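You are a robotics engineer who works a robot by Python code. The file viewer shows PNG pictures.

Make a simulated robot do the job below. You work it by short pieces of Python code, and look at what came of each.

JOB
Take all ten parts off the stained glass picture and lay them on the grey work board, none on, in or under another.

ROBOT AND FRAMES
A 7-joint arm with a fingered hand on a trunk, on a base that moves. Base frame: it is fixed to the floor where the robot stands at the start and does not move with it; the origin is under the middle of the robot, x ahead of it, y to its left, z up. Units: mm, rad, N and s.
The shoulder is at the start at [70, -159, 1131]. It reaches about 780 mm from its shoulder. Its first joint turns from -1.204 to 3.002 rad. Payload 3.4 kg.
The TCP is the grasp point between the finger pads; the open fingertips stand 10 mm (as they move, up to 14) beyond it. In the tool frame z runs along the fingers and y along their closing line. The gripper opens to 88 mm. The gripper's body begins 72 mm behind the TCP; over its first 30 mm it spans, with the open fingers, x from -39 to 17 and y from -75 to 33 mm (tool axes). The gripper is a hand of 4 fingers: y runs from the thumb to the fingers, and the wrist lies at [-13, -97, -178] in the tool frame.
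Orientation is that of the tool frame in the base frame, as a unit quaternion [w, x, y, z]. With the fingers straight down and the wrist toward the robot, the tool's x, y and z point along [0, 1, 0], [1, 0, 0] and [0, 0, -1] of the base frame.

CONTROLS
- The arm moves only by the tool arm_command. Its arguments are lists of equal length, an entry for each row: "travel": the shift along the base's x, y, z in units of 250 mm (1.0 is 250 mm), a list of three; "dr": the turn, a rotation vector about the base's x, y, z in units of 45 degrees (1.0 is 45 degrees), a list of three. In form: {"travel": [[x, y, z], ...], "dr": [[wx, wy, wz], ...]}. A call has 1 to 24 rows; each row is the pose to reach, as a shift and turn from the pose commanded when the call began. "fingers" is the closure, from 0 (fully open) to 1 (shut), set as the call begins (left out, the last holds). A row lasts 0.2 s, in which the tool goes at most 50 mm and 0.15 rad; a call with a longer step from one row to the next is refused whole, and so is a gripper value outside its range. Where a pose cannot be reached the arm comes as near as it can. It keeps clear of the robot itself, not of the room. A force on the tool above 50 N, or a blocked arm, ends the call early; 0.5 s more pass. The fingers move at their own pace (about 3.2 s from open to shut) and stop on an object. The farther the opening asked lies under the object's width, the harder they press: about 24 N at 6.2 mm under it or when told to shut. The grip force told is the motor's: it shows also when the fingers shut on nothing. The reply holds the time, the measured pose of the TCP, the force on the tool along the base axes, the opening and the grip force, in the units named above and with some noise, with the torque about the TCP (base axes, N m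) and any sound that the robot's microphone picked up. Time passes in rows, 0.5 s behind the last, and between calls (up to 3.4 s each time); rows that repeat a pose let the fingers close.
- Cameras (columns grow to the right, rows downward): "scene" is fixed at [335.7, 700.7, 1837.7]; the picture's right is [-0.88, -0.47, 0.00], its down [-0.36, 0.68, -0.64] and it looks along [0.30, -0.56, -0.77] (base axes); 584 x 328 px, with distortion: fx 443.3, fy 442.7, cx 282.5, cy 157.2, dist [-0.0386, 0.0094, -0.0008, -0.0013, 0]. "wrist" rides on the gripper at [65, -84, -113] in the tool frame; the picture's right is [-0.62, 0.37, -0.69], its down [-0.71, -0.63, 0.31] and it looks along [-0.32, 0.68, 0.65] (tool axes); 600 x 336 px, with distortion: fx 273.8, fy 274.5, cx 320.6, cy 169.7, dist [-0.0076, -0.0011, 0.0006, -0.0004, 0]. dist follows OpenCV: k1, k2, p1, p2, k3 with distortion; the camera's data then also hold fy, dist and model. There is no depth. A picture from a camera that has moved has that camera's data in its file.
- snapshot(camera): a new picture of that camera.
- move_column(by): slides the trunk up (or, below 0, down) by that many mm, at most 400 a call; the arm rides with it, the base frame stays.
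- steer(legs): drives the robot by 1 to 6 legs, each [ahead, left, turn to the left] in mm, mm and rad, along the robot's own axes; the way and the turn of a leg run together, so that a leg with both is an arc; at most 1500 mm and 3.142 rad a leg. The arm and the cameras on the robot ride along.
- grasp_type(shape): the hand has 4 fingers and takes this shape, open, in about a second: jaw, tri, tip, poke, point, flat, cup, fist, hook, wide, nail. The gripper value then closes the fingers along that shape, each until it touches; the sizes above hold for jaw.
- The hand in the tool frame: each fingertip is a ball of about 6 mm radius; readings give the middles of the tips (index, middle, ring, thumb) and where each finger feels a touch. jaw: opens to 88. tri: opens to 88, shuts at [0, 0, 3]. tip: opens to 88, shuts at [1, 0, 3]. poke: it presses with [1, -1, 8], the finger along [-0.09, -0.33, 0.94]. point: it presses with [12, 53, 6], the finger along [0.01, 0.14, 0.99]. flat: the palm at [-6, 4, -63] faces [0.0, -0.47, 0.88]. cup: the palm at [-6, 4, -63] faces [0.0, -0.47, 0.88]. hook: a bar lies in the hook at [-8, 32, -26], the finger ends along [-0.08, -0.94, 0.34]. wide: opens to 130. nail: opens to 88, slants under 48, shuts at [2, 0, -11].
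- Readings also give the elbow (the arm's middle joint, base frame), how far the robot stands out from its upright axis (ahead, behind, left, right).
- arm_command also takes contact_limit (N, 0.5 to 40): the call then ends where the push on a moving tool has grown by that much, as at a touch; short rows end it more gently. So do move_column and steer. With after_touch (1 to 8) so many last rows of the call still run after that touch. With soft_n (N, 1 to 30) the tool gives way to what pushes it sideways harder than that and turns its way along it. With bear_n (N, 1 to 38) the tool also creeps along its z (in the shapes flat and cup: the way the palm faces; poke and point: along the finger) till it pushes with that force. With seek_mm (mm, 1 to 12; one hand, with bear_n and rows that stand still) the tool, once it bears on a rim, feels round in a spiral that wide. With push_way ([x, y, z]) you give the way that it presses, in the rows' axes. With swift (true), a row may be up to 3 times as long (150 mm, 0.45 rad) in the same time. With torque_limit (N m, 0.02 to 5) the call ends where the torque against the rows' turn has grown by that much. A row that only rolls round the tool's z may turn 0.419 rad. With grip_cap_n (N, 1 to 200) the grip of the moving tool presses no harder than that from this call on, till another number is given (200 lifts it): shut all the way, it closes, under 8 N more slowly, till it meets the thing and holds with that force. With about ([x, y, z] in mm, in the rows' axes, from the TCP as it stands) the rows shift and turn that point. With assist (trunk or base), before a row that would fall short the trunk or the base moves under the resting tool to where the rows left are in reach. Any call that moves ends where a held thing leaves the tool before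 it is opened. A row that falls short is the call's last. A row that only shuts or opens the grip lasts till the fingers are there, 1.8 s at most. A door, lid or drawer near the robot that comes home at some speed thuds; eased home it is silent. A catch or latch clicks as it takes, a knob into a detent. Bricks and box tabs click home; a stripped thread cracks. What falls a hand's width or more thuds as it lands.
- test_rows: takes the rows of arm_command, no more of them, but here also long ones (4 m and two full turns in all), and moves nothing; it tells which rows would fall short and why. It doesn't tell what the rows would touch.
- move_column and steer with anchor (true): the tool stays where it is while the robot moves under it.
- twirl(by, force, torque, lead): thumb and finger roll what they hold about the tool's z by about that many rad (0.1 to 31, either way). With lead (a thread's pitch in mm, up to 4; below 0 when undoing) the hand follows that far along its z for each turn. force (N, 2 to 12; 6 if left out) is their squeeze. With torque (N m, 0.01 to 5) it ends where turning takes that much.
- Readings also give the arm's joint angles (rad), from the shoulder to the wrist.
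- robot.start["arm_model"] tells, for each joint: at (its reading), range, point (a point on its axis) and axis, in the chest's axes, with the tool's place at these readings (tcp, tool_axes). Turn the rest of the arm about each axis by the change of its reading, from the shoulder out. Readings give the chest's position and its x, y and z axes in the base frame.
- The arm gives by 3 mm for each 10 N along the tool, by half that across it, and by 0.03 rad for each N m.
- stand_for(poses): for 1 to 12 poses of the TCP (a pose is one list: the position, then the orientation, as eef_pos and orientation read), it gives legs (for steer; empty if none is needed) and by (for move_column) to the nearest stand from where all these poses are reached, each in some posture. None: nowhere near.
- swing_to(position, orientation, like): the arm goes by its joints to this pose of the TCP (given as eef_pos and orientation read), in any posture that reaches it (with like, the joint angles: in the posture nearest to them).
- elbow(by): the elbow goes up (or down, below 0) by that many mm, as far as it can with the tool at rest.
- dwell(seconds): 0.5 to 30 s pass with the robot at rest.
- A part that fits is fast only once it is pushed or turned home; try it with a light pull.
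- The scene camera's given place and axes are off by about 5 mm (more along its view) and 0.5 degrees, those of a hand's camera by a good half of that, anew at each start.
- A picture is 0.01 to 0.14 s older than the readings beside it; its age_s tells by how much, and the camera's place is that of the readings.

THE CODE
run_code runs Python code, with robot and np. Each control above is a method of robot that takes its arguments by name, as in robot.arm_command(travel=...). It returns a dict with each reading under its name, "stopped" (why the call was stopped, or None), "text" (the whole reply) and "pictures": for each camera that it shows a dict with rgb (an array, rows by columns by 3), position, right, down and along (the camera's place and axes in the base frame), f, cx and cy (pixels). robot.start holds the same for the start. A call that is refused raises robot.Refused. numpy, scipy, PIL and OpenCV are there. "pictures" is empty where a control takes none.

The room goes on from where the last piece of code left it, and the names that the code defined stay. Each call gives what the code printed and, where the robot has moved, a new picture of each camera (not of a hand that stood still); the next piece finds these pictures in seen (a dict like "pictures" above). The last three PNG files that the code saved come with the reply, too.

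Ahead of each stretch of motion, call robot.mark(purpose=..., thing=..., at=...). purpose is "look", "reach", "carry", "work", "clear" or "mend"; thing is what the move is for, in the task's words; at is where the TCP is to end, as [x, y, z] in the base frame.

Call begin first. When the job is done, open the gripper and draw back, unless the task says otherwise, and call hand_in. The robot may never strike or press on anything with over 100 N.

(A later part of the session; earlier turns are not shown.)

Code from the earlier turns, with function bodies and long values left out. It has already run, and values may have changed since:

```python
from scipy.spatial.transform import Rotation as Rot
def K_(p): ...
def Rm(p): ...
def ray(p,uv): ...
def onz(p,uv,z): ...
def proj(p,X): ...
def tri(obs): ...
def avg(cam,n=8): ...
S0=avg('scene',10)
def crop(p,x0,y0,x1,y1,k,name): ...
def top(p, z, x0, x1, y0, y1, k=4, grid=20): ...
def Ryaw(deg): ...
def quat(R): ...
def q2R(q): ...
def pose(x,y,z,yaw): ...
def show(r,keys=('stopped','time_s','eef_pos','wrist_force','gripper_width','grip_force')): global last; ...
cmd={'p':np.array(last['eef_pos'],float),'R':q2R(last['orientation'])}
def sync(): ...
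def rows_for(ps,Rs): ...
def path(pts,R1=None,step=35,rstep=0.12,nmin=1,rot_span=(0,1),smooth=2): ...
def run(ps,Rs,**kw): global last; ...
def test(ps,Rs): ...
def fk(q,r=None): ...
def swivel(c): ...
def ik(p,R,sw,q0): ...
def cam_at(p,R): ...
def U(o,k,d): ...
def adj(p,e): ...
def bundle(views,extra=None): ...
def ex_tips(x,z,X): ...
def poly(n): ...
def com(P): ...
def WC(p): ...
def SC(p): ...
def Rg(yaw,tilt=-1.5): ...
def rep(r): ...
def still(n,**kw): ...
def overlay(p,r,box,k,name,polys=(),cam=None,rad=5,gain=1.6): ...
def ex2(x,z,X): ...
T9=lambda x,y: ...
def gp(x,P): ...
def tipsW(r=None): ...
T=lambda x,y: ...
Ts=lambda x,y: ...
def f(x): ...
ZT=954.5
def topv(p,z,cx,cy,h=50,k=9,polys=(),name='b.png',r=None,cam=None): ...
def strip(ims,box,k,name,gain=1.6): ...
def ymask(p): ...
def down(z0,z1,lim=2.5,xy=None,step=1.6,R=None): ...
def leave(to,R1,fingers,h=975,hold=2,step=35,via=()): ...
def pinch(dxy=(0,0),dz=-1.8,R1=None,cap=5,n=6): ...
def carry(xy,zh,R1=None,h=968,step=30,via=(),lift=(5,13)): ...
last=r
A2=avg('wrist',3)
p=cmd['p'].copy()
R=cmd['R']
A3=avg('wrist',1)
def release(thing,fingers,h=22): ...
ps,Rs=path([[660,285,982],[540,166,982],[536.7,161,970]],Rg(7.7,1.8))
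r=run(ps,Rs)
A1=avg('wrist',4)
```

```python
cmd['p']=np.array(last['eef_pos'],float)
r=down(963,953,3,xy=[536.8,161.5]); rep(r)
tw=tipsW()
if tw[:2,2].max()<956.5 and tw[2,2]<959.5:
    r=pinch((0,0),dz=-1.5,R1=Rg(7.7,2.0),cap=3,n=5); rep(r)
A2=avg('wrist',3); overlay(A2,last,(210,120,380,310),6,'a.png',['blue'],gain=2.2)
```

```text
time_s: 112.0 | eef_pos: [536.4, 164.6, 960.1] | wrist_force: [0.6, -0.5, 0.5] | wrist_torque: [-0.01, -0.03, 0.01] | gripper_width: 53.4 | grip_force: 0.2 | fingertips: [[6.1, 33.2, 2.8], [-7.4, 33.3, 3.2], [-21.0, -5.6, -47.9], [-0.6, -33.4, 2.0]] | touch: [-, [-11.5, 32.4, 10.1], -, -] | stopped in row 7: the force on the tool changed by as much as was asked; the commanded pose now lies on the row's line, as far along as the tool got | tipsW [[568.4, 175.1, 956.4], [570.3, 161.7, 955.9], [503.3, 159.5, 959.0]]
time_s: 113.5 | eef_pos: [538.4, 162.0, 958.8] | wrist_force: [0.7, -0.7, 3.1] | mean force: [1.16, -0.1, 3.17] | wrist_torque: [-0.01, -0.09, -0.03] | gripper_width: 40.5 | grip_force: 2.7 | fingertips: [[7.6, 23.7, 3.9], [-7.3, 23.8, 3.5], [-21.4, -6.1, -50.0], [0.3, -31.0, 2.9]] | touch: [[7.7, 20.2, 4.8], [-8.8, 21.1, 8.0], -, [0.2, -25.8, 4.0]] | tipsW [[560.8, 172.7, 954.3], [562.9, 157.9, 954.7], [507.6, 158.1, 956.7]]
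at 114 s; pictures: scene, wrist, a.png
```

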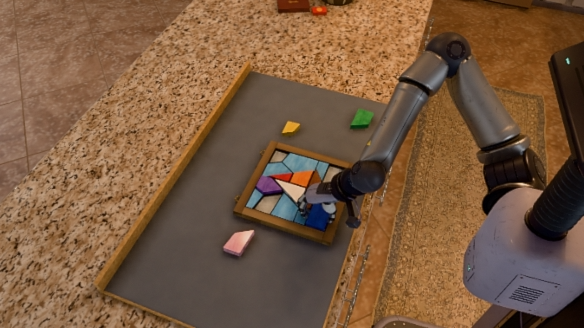

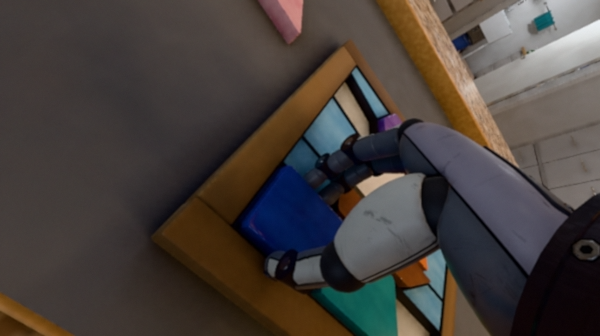

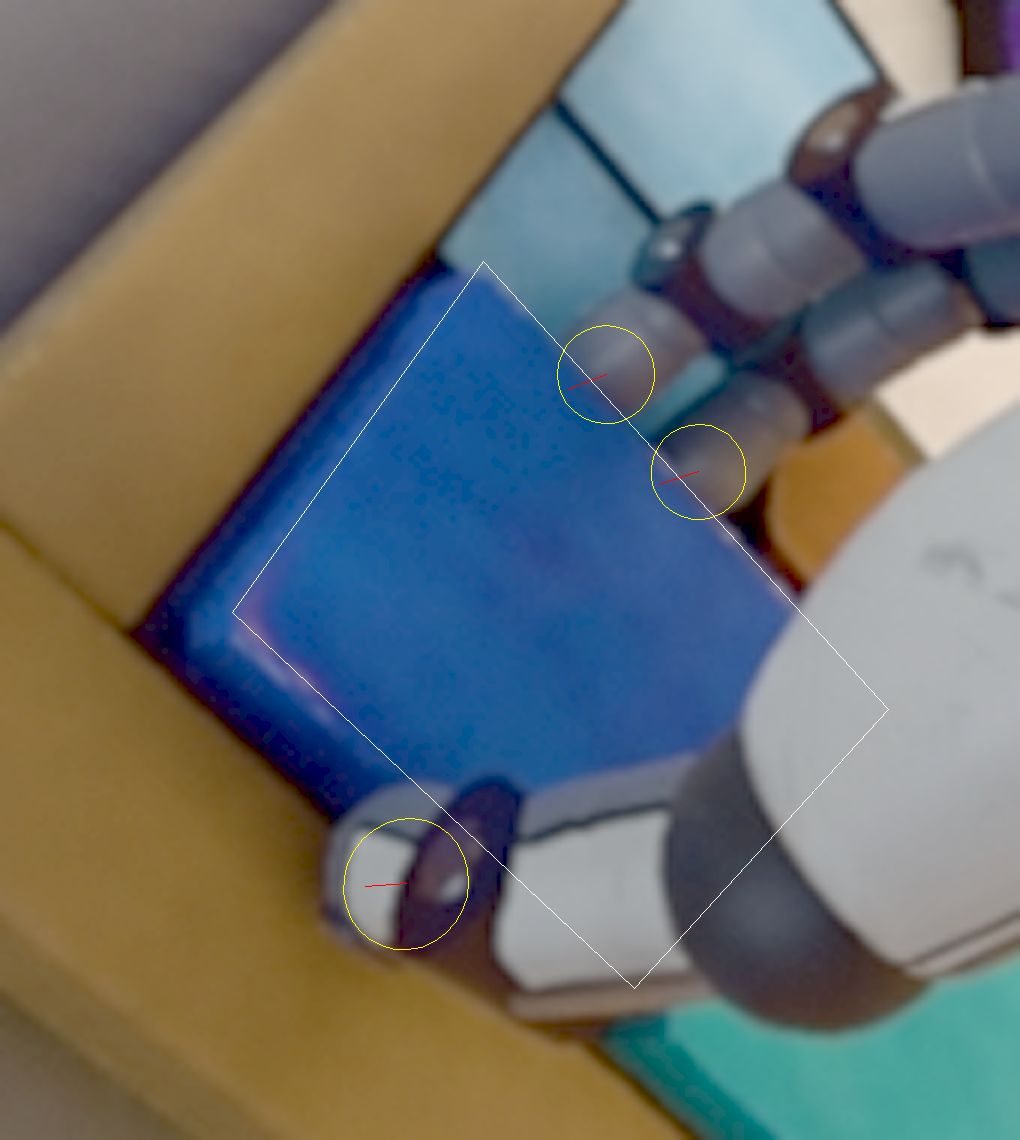

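```python
def carry(thing,xy,zplace,R1=None,h=None,step=34,via=(),lift=(3,9,16)):
    p=cmd['p'].copy(); Ra=cmd['R']; h=h or p[2]+18
    robot.mark(purpose='carry',thing=thing,at=[xy[0],xy[1],zplace])
    pre=[p+[0,0,z] for z in lift]; cmd['p']=pre[-1]
    ps,Rs=path([[p[0],p[1],h]]+list(via)+[[xy[0],xy[1],h-1],[xy[0],xy[1],zplace+7]],R1,step=step,rot_span=(0.08,0.95)); cmd['p']=p
    ps=pre+ps+[ps[-1]-[0,0,2]]; Rs=[Ra]*len(pre)+Rs+[Rs[-1]]
    return run(ps,Rs)
r=carry('blue part',[528,282],950,Rg(12,2)); rep(r)
A3=avg('wrist',1); strip([A2,A3],(215,125,375,305),5,'a.png',gain=2)
if not r['stopped']:
    r=down(953,944,2); rep(r)
```

```text
time_s: 114.8 | eef_pos: [535.2, 190.9, 974.7] | wrist_force: [-0.3, -0.4, 0.0] | wrist_torque: [-0.04, 0.01, -0.02] | gripper_width: 23.1 | grip_force: 0.1 | fingertips: [[7.9, 15.6, 4.6], [-8.2, 16.2, 4.2], [-20.9, -6.2, -47.1], [-0.4, -20.9, 2.7]] | stopped in row 5: the held thing left the tool; the commanded pose is now the measured one | tipsW [[549.4, 200.9, 969.6], [552.3, 185.0, 970.0], [514.5, 187.5, 972.6]]
at 115 s; pictures: scene, wrist, a.png
```

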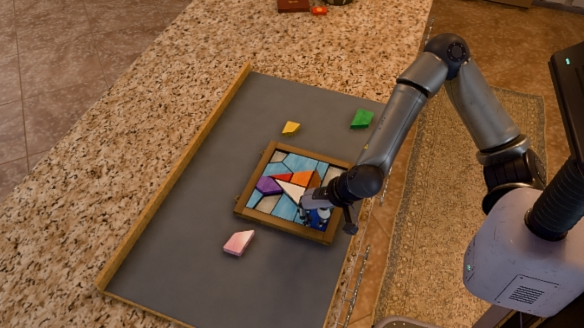

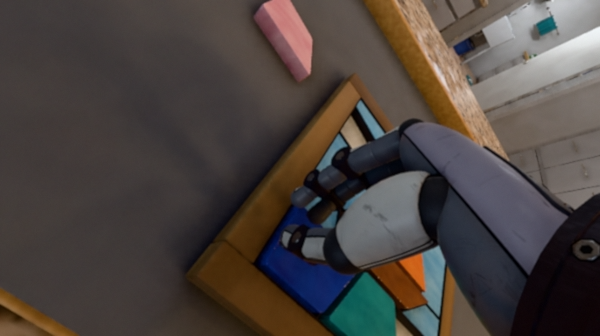

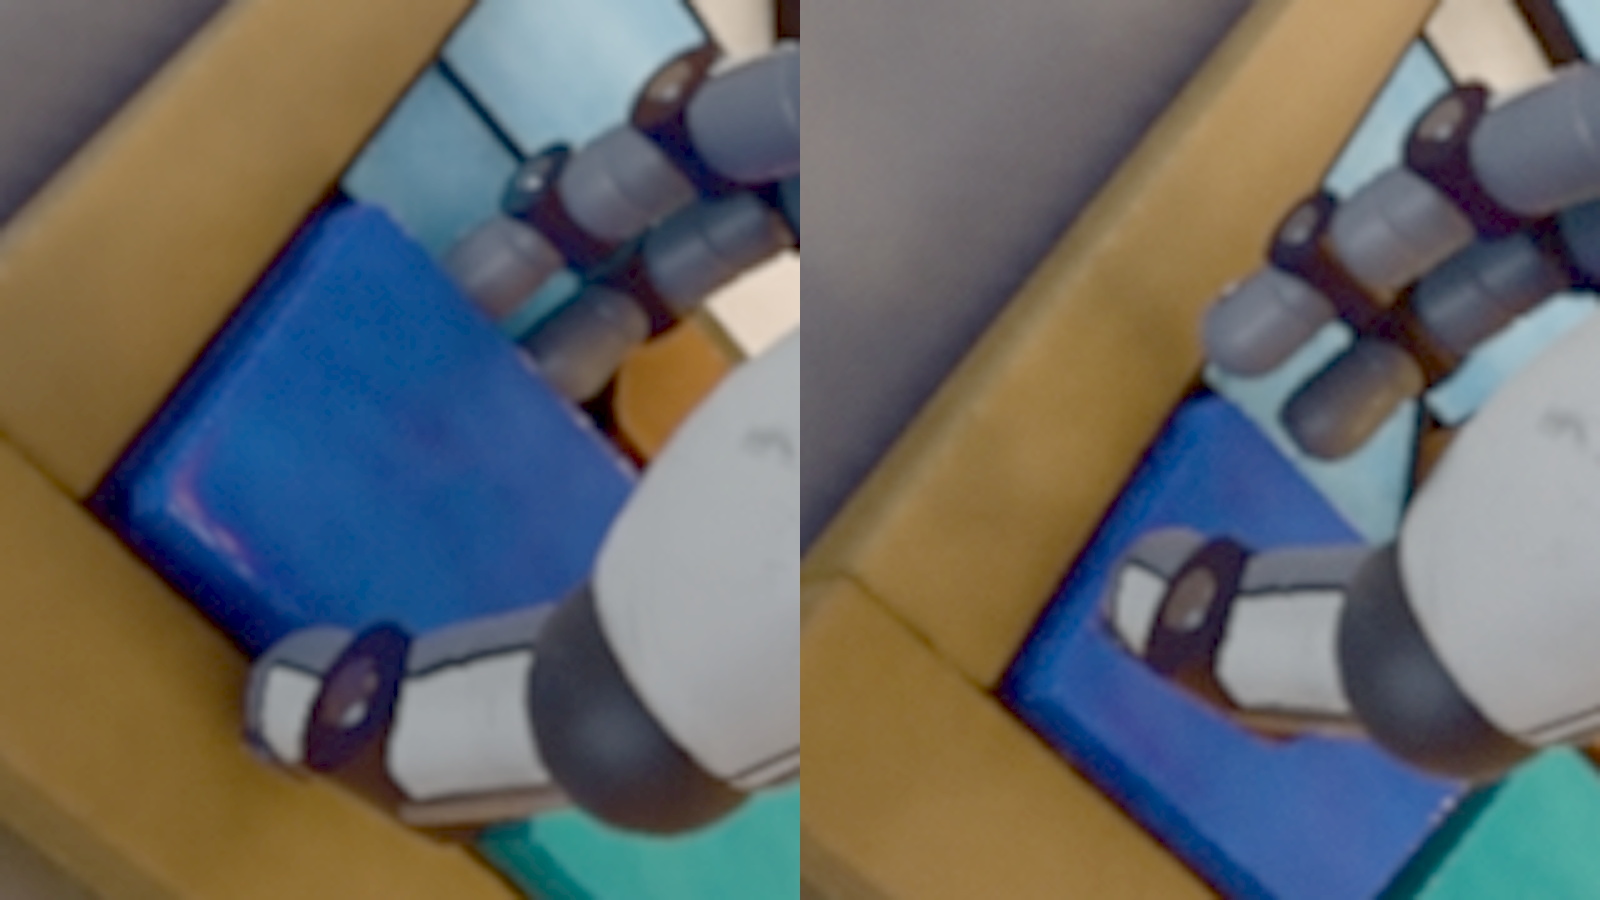

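```python
robot.mark(purpose='mend',thing='blue part',at=[536,162,959])
sync(); R=Rg(7.7,0.7)
r=run(*path([[536,162.5,972]],R,step=25,nmin=8),fingers=0.385); rep(r)
cmd['p']=np.array(r['eef_pos'],float)
r=down(963,953,3,xy=cmd['p'][:2]+0.5*(np.array([536,162.5])-cmd['p'][:2])); rep(r); print(r['joint angles'])
A1=avg('wrist',4); topv(A1,ZT,540,158,polys=['blue','brown','teal'],r=last)
```

```text
time_s: 117.4 | eef_pos: [537.1, 162.2, 972.7] | wrist_force: [-0.5, 0.6, 0.0] | wrist_torque: [0.0, 0.02, 0.03] | gripper_width: 53.5 | grip_force: 0.0 | fingertips: [[7.6, 33.0, 2.6], [-7.5, 33.2, 3.9], [-20.9, -6.2, -47.1], [0.2, -32.7, 2.4]] | tipsW [[568.7, 174.3, 969.8], [571.0, 159.3, 968.4], [504.7, 157.9, 970.7]]
time_s: 119.6 | eef_pos: [536.0, 162.7, 959.2] | wrist_force: [0.2, 0.4, 2.0] | wrist_torque: [0.03, 0.06, -0.02] | gripper_width: 54.2 | grip_force: 0.1 | fingertips: [[7.6, 33.0, 2.6], [-7.5, 33.2, 3.9], [-20.9, -6.2, -47.1], [0.2, -34.2, 2.7]] | touch: [-, -, -, [3.4, -37.9, 9.7]] | stopped in row 8: the force on the tool changed by as much as was asked; the commanded pose now lies on the row's line, as far along as the tool got | tipsW [[567.6, 174.8, 956.1], [569.9, 159.9, 954.8], [502.1, 158.2, 957.0]]
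[2.382, 0.574, 0.756, 2.253, -1.936, -0.962, 1.785]
at 120 s; pictures: scene, wrist, b.png
```

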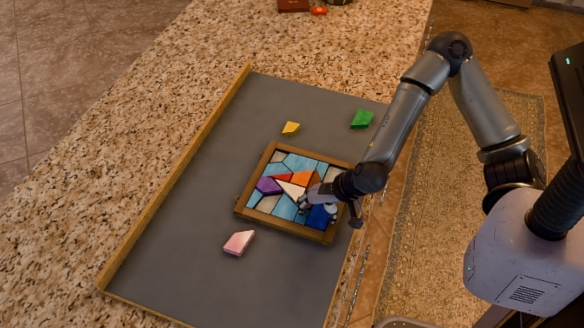

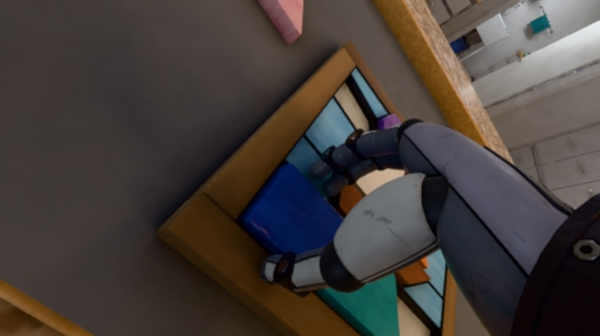

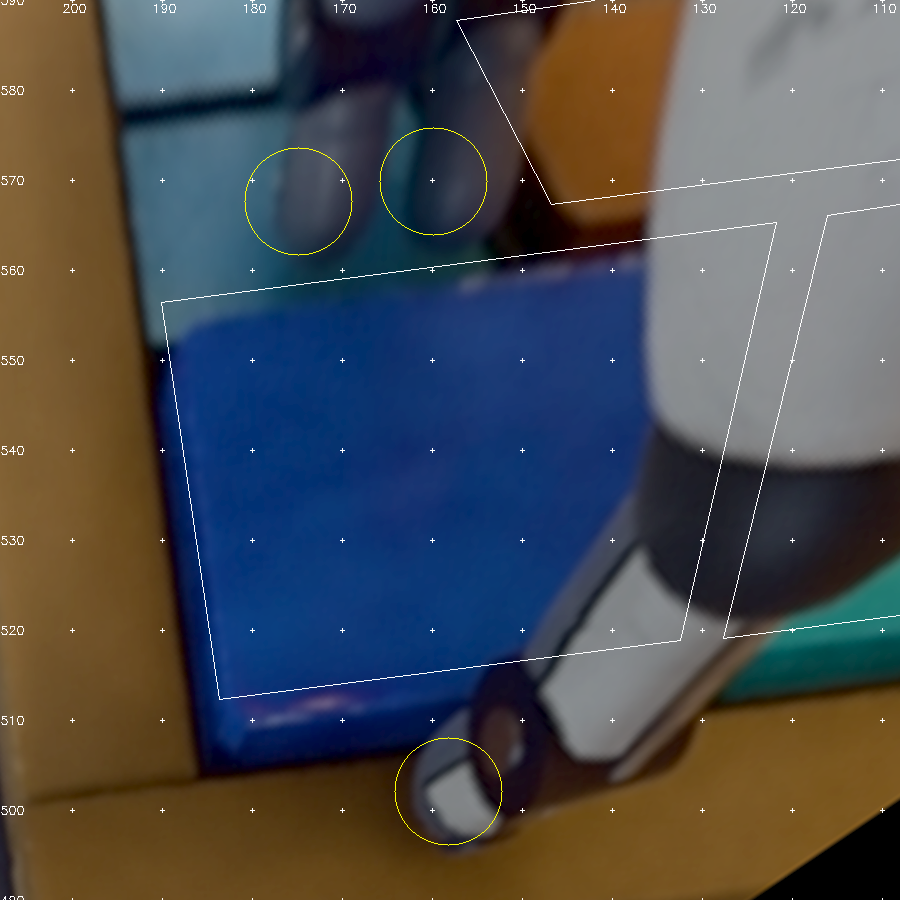

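```python
r=pinch((-0.5,0),dz=-1.0,R1=Rg(7.7,2.0),cap=4,n=6); rep(r)
A2=avg('wrist',3); overlay(A2,last,(210,120,380,310),6,'a.png',['blue'],gain=2.2)
S4=avg('scene',4); strip([S0,S4],(225,130,365,255),6,'b.png',gain=1.2)
```

```text
time_s: 121.3 | eef_pos: [536.6, 161.0, 960.3] | wrist_force: [2.2, 0.4, 4.0] | mean force: [2.3, 0.44, 3.29] | wrist_torque: [-0.01, -0.09, 0.0] | gripper_width: 41.0 | grip_force: 3.5 | fingertips: [[7.6, 24.0, 3.2], [-7.6, 25.2, 3.5], [-20.6, -6.1, -49.8], [0.2, -30.3, 3.0]] | touch: [[7.0, 19.8, 3.6], [-5.4, 22.4, 8.6], -, [0.5, -25.5, 3.8]] | tipsW [[559.3, 171.7, 956.5], [562.5, 156.8, 956.2], [506.5, 157.1, 958.1]]
at 121 s; pictures: scene, wrist, a.png, b.png
```

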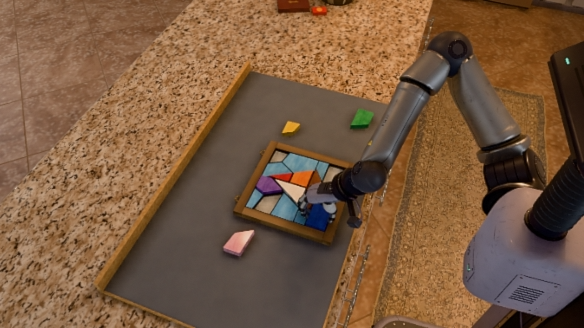

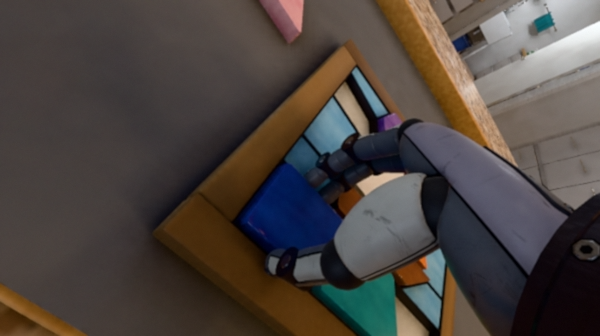

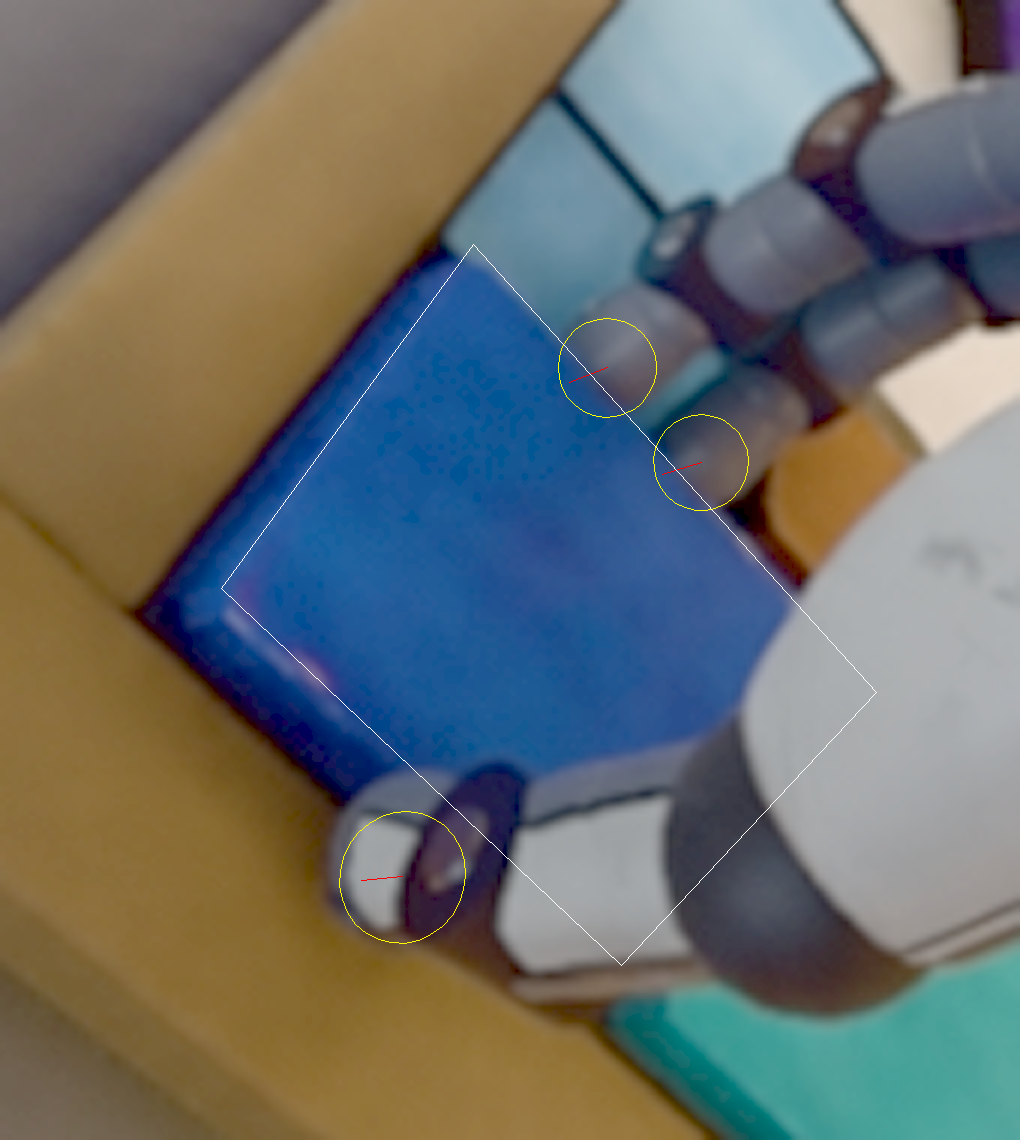

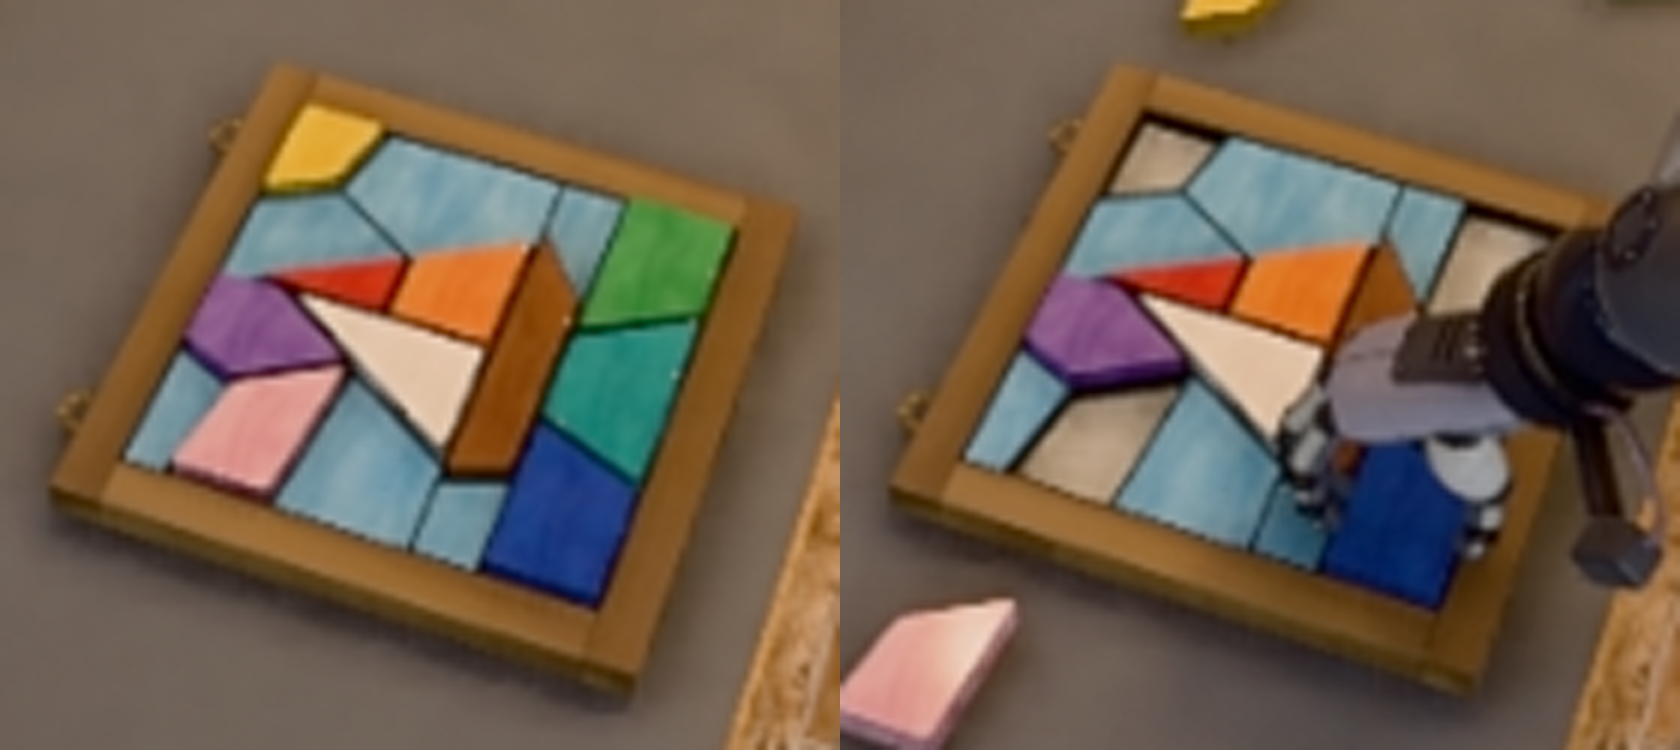

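```python
def rel(r=None):
    r=r or last; t=r.get('touch')
    print('rel touch',[None if (a is None or isinstance(a,str)) else (np.array(a)-b).round(1).tolist() for a,b in zip(t,r['fingertips'])] if t else None)
def nudge(d=(0,0,0),R1=None,n=5,m=2,**kw):
    p=cmd['p'].copy(); Ra=cmd['R']; R1=Ra if R1 is None else R1
    rv=Rot.from_matrix(R1@Ra.T).as_rotvec(); fr=[min(1,(i+1)/m) for i in range(n)]
    return run([p+f*np.array(d,float) for f in fr],[Rot.from_rotvec(rv*f).as_matrix()@Ra for f in fr],**kw)
r=nudge((0,0,0.3),Rg(7.7,-0.5)); rep(r); print(r['touch'])
A3=avg('wrist',3); strip([A2,A3],(225,135,375,295),6,'a.png',gain=2.2)
```

```text
time_s: 122.5 | eef_pos: [536.3, 160.6, 959.9] | wrist_force: [2.5, 0.0, 3.5] | mean force: [2.33, -0.43, 3.34] | wrist_torque: [-0.02, 0.07, 0.02] | gripper_width: 41.1 | grip_force: 3.7 | fingertips: [[8.3, 24.8, 3.0], [-7.6, 25.2, 3.5], [-21.2, -5.4, -52.1], [0.2, -30.3, 3.0]] | touch: [[7.9, 20.4, 3.1], [-5.8, 21.2, 4.8], -, [0.9, -29.8, 5.9]] | tipsW [[559.7, 172.2, 957.0], [562.3, 156.5, 956.4], [506.3, 156.7, 956.8]]
[[7.9, 20.4, 3.1], [-5.8, 21.2, 4.8], None, [0.9, -29.8, 5.9]]
at 123 s; pictures: scene, wrist, a.png
```

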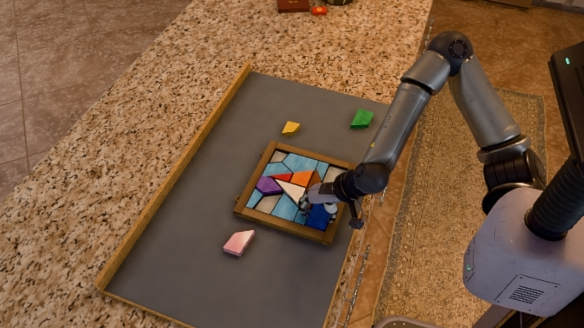

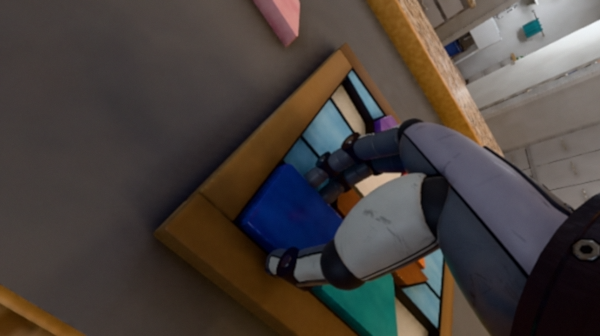

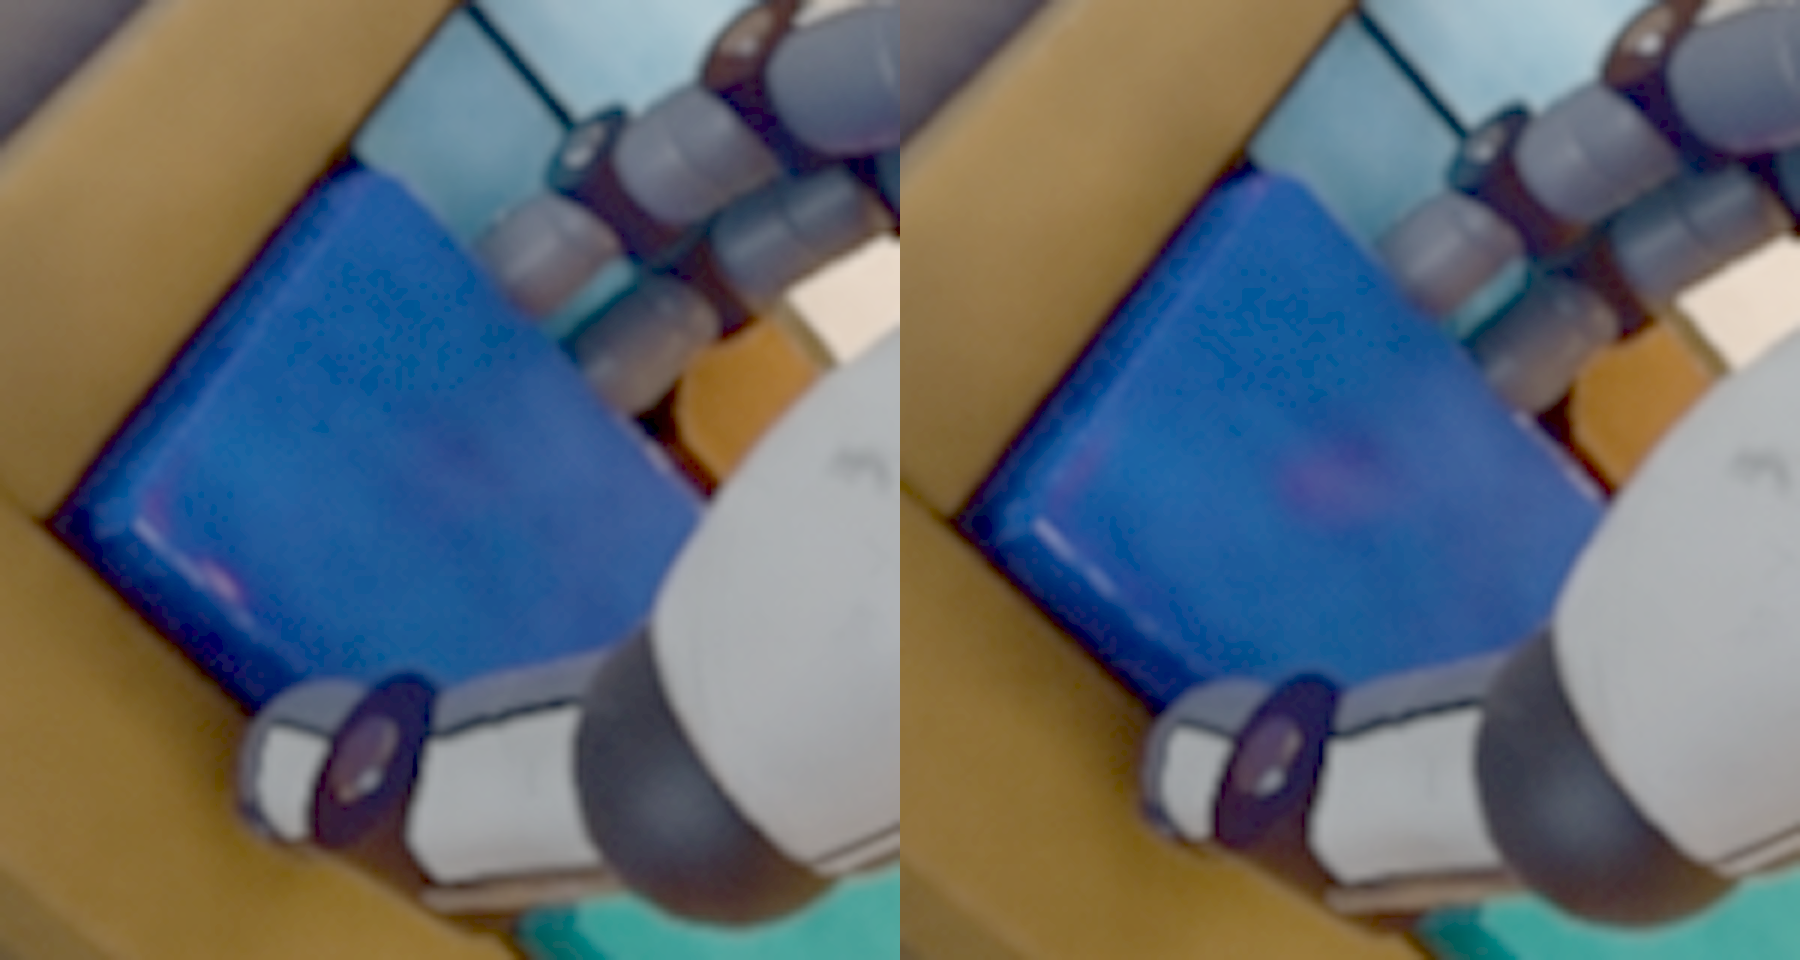

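```python
r=nudge((1.8,0.2,1.0),n=4); rep(r); rel()
```

```text
time_s: 123.5 | eef_pos: [536.8, 160.6, 959.9] | wrist_force: [1.0, -0.1, 0.8] | mean force: [0.87, -0.23, 1.6] | wrist_torque: [0.0, 0.03, -0.03] | gripper_width: 40.9 | grip_force: 4.0 | fingertips: [[6.9, 24.0, 3.1], [-7.8, 23.9, 3.4], [-21.2, -5.4, -52.1], [0.2, -30.3, 3.0]] | touch: [[7.0, 20.2, 3.4], [-6.3, 21.6, 4.9], -, [-0.5, -27.6, 4.9]] | tipsW [[559.6, 170.7, 956.8], [561.5, 156.2, 956.5], [506.8, 156.7, 956.9]]
rel touch [[0.1, -3.8, 0.3], [1.5, -2.3, 1.5], None, [-0.7, 2.7, 1.9]]
at 124 s; pictures: scene, wrist
```

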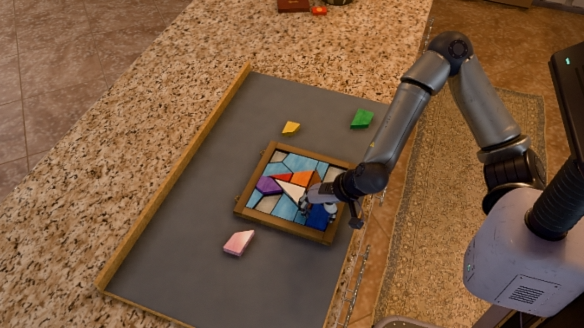

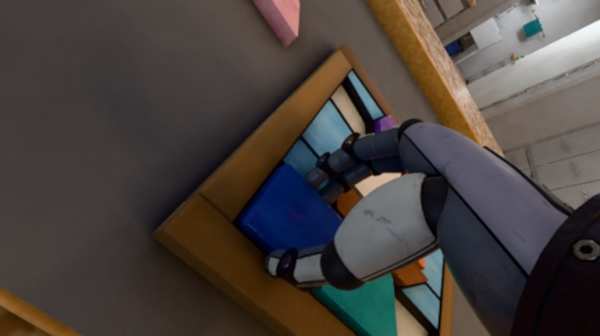

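```python
robot.mark(purpose='carry',thing='blue part',at=[528,282,951])
p=cmd['p'].copy(); R=cmd['R']
r=run([p+[0.6,0,1],p+[0.9,0,2.5],p+[0.9,0,4],p+[0.9,0,5.5]],[R]*4); rep(r); rel()
A4=avg('wrist',2); strip([A3,A4],(225,135,375,295),6,'a.png',gain=2.2)
```

```text
time_s: 124.8 | eef_pos: [537.5, 163.3, 965.0] | wrist_force: [1.7, 1.2, -0.4] | wrist_torque: [0.0, 0.0, -0.02] | gripper_width: 34.0 | grip_force: 4.1 | fingertips: [[8.3, 21.3, 2.6], [-7.1, 20.9, 3.5], [-21.5, -5.4, -52.5], [1.0, -26.8, 2.7]] | touch: [[7.9, 16.5, 4.2], [-6.8, 16.8, 4.4], -, [-3.0, -27.8, 8.6]] | tipsW [[557.5, 174.5, 962.5], [559.2, 159.1, 961.5], [510.8, 160.6, 962.2]]
rel touch [[-0.4, -4.8, 1.6], [0.3, -4.1, 0.9], None, [-4.0, -1.0, 5.9]]
at 125 s; pictures: scene, wrist, a.png
```

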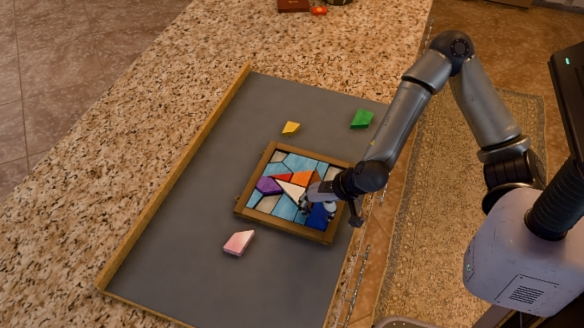

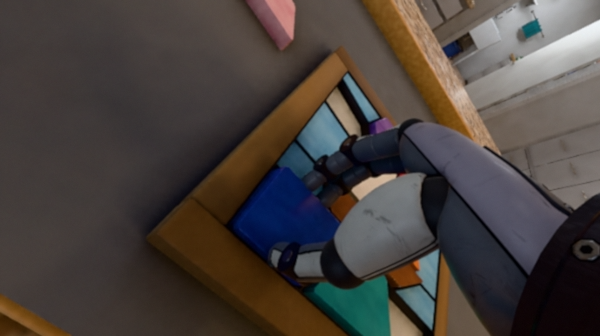

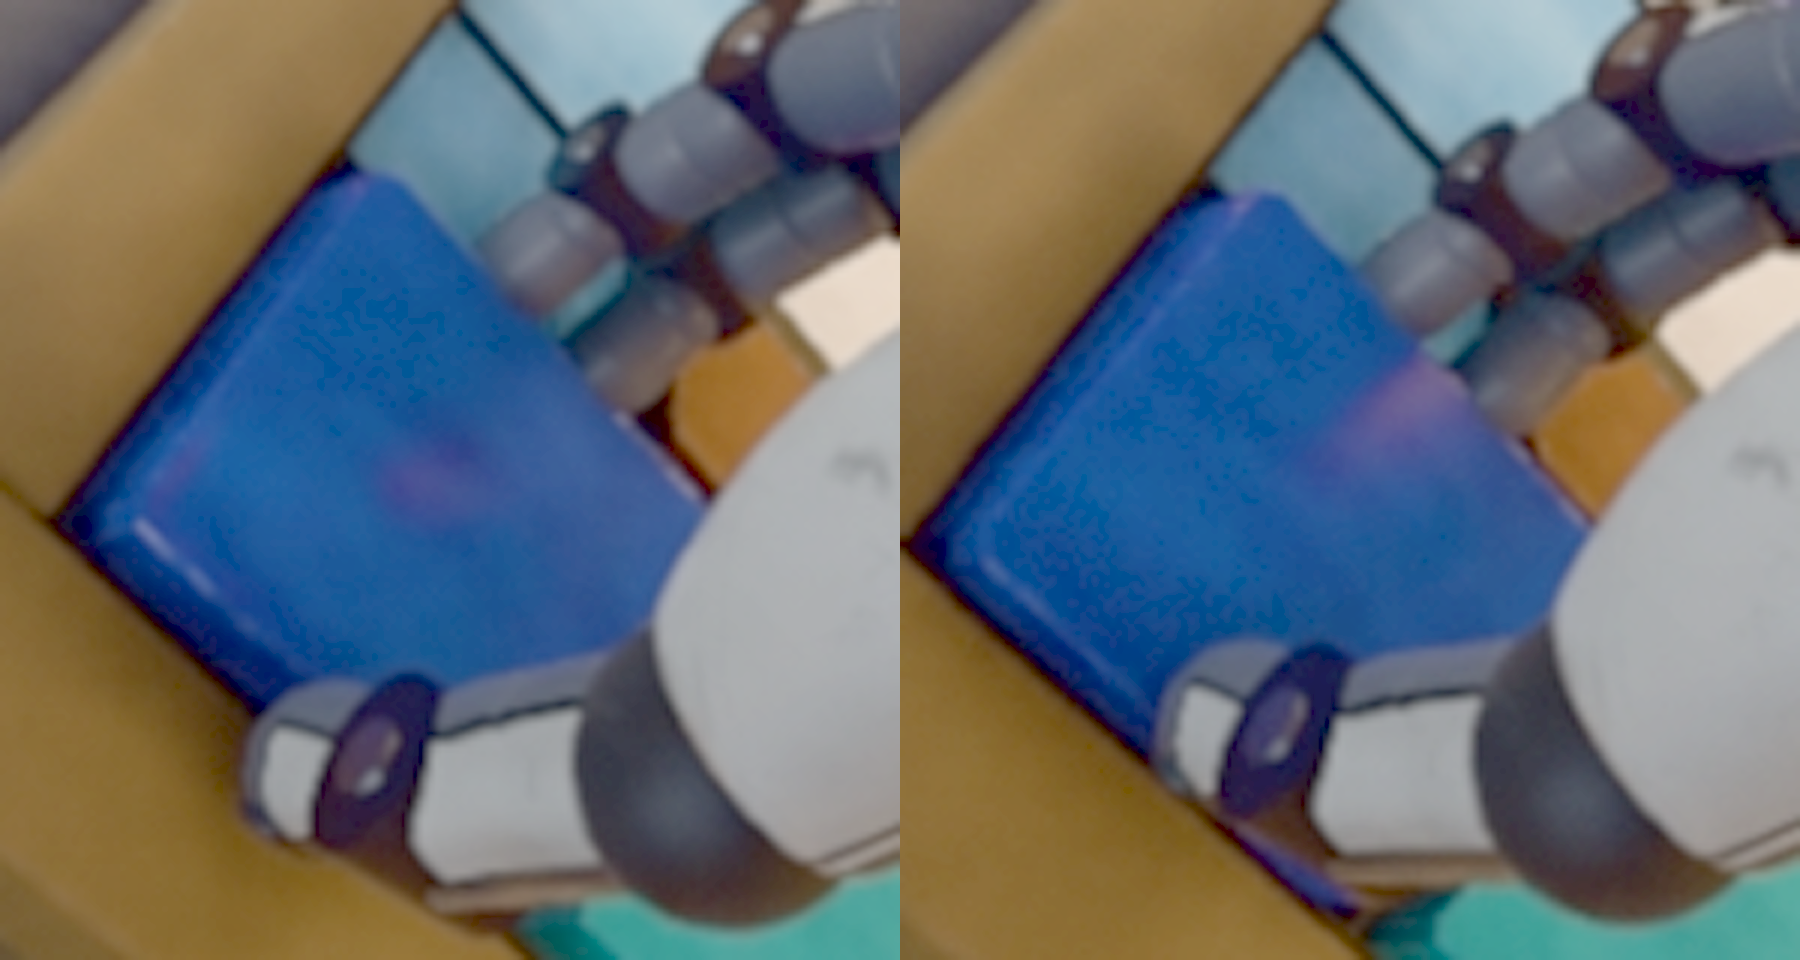

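```python
robot.mark(purpose='mend',thing='blue part',at=[538.5,176,970])
p=cmd['p'].copy(); Ra=cmd['R']; R=Rg(88,-4)
pre=[p+[0,0,-1.5],p+[0,0,-1],p+[0,0,7]]
cmd['p']=pre[-1]; ps,Rs=path([[538,168,982],[539.5,176,977]],R,rstep=0.14); cmd['p']=p
test(pre+ps,[Ra]*3+Rs)
r=run(pre+ps,[Ra]*3+Rs,fingers=0.15); rep(r); print(r['joint angles'],r['elbow'])
A1=avg('wrist',4); topv(A1,ZT,540,160,h=60,k=8,polys=['blue','brown','teal'],r=last); overlay(A1,last,(180,150,380,336),5,'a.png',['blue','teal'],gain=2)
```

```text
every row is in reach
fingertips at the last pose, as now bent (base frame): [[531.0, 196.0, 975.0], [546.0, 196.0, 975.0], [559.0, 165.0, 1029.0], [536.0, 148.0, 973.0]]
time_s: 128.5 | eef_pos: [536.4, 176.6, 976.8] | wrist_force: [0.2, 0.6, 0.4] | wrist_torque: [-0.01, -0.01, 0.04] | gripper_width: 76.8 | grip_force: 0.0 | fingertips: [[7.0, 43.6, 4.5], [-7.0, 43.5, 3.4], [-20.2, -5.6, -47.6], [-0.3, -45.3, 3.7]] | tipsW [[530.8, 220.6, 975.7], [544.8, 220.0, 976.7], [535.2, 131.7, 969.7]]
[2.068, 0.911, 1.025, 1.936, -0.899, -0.714, -0.667] [397.5, -176.2, 1205.7]
at 129 s; pictures: scene, wrist, b.png, a.png
```

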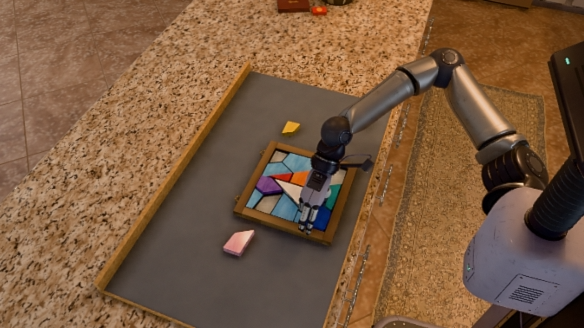

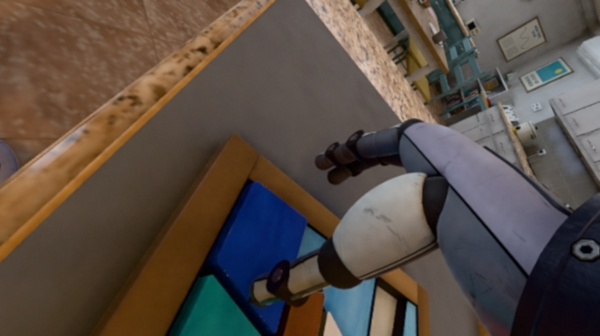

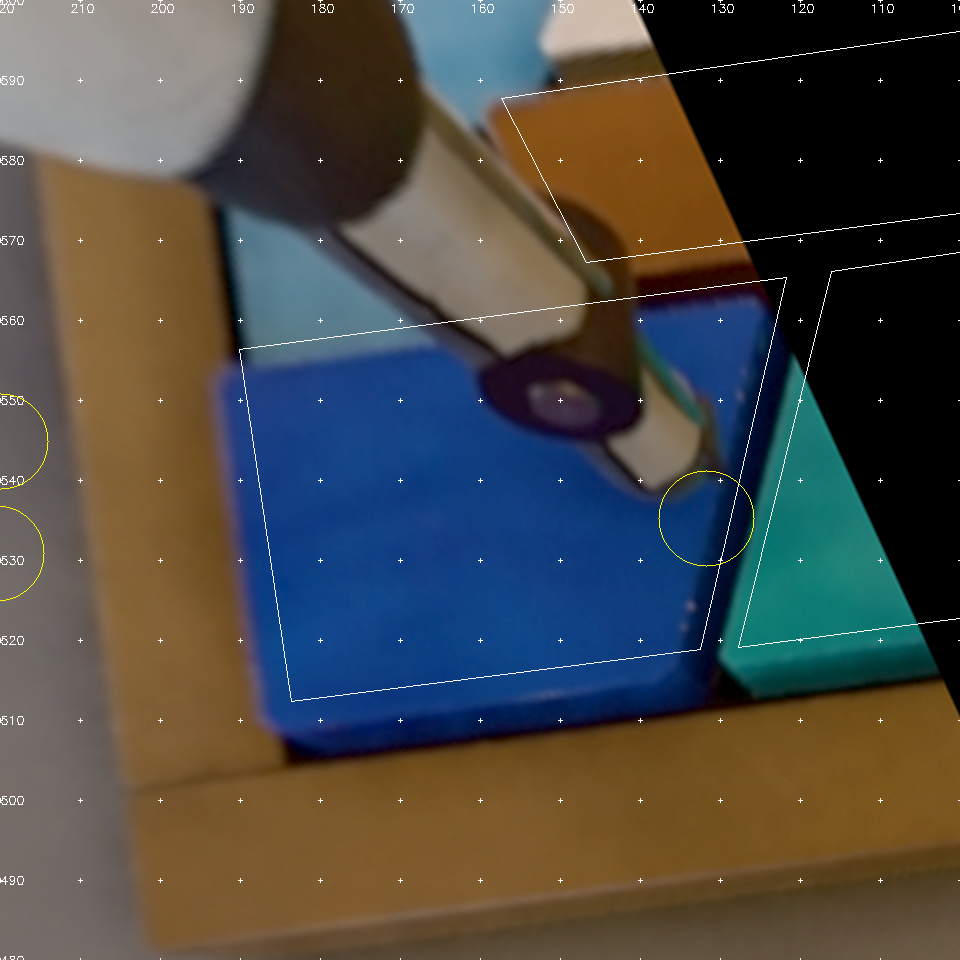

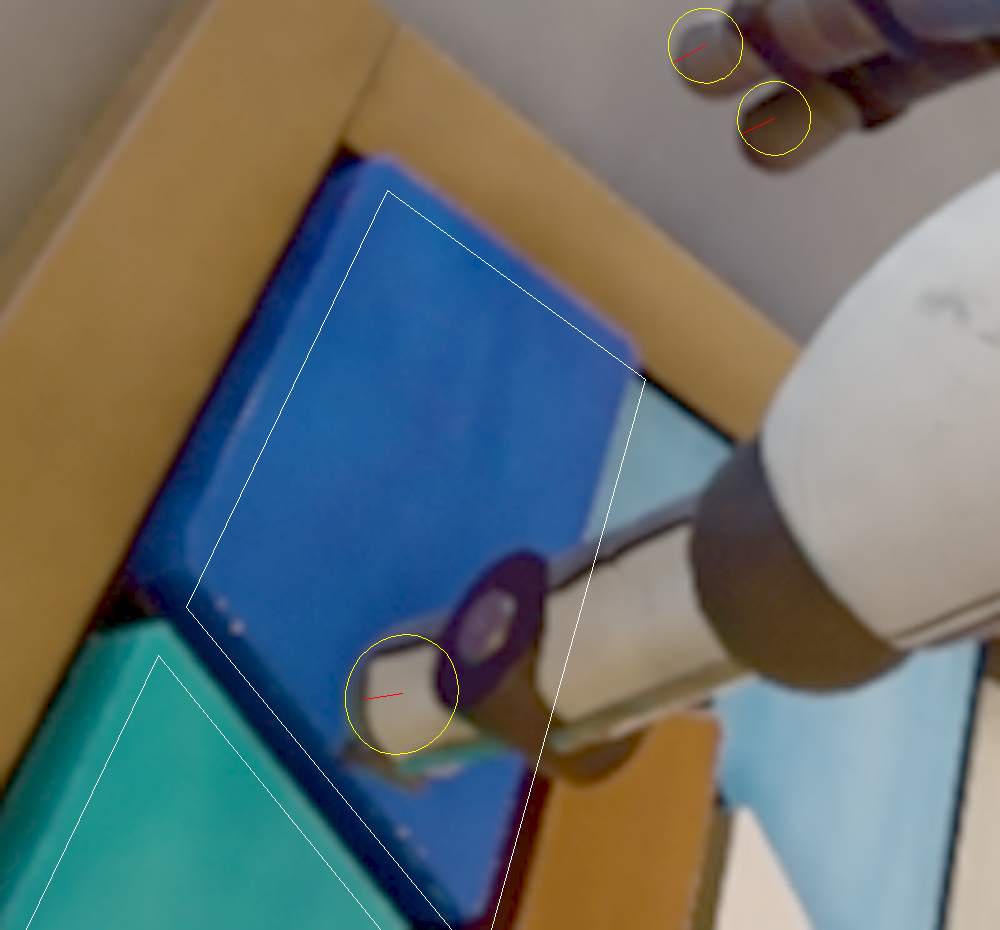

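```python
ZV=956.8
r=down(972.5,962,2.5); rep(r); rel()
A1=avg('wrist',4); overlay(A1,last,(200,230,320,336),9,'a.png',[],gain=2.2)
```

```text
time_s: 130.4 | eef_pos: [538.4, 175.7, 965.8] | wrist_force: [0.1, -0.7, 0.7] | wrist_torque: [-0.04, -0.01, -0.01] | gripper_width: 74.5 | grip_force: 0.1 | fingertips: [[7.0, 43.6, 4.5], [-7.0, 43.5, 3.4], [-20.2, -5.6, -47.6], [-0.2, -43.5, 1.9]] | touch: [-, -, -, [0.3, -45.6, 7.6]] | stopped in row 7: the force on the tool changed by as much as was asked; the commanded pose now lies on the row's line, as far along as the tool got | tipsW [[532.8, 219.7, 964.3], [546.8, 219.1, 965.3], [537.2, 132.4, 960.9]]
rel touch [None, None, None, [0.5, -2.1, 5.7]]
at 130 s; pictures: scene, wrist, a.png
```

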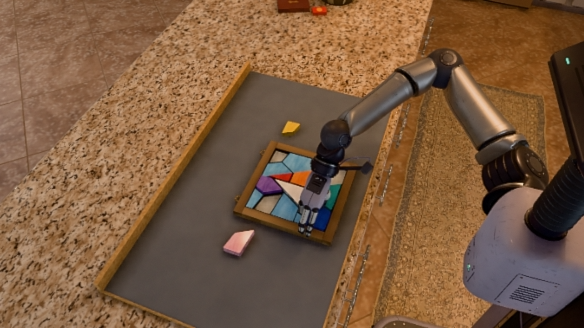

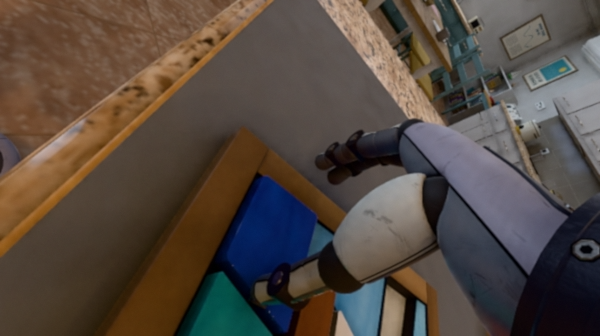

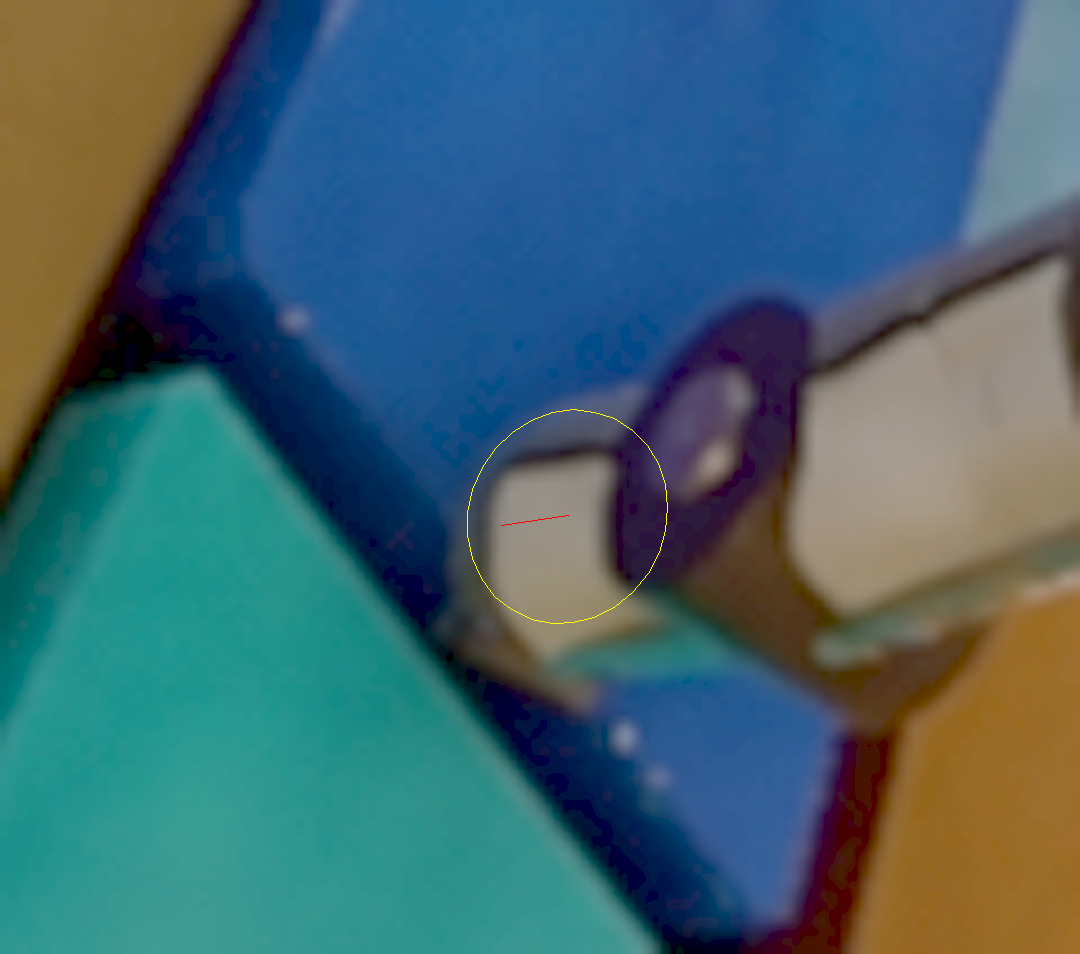

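```python
robot.mark(purpose='work',thing='teal part',at=[537,160.5,957.5])
p=cmd['p'].copy(); R=cmd['R']
ps=[p+d for d in ([-0.3,-3,-0.5],[-0.6,-6,-1.3],[-0.9,-9,-2.8],[-1.2,-12,-5],[-1.5,-14,-7],[-1.5,-15,-8])]
r=run(ps,[R]*len(ps),contact_limit=6); rep(r); rel()
A1=avg('wrist',4); topv(A1,ZV,540,160,h=60,k=8,polys=['blue','brown','teal'],r=last); overlay(A1,last,(180,130,380,336),5,'a.png',[],gain=2)
```

```text
time_s: 131.9 | eef_pos: [536.7, 169.0, 966.3] | wrist_force: [0.3, 4.1, 1.2] | wrist_torque: [0.0, -0.01, 0.06] | gripper_width: 74.4 | grip_force: 0.0 | fingertips: [[7.0, 43.6, 4.5], [-7.0, 43.5, 3.4], [-20.2, -5.6, -47.6], [-0.2, -40.4, 3.0]] | touch: [-, -, -, [2.1, -45.5, 8.5]] | stopped in row 5: the force on the tool changed by as much as was asked; the commanded pose now lies on the row's line, as far along as the tool got | tipsW [[531.1, 213.0, 964.8], [545.1, 212.4, 965.9], [535.6, 128.9, 960.6]]
rel touch [None, None, None, [2.3, -5.1, 5.5]]
at 132 s; pictures: scene, wrist, b.png, a.png
```

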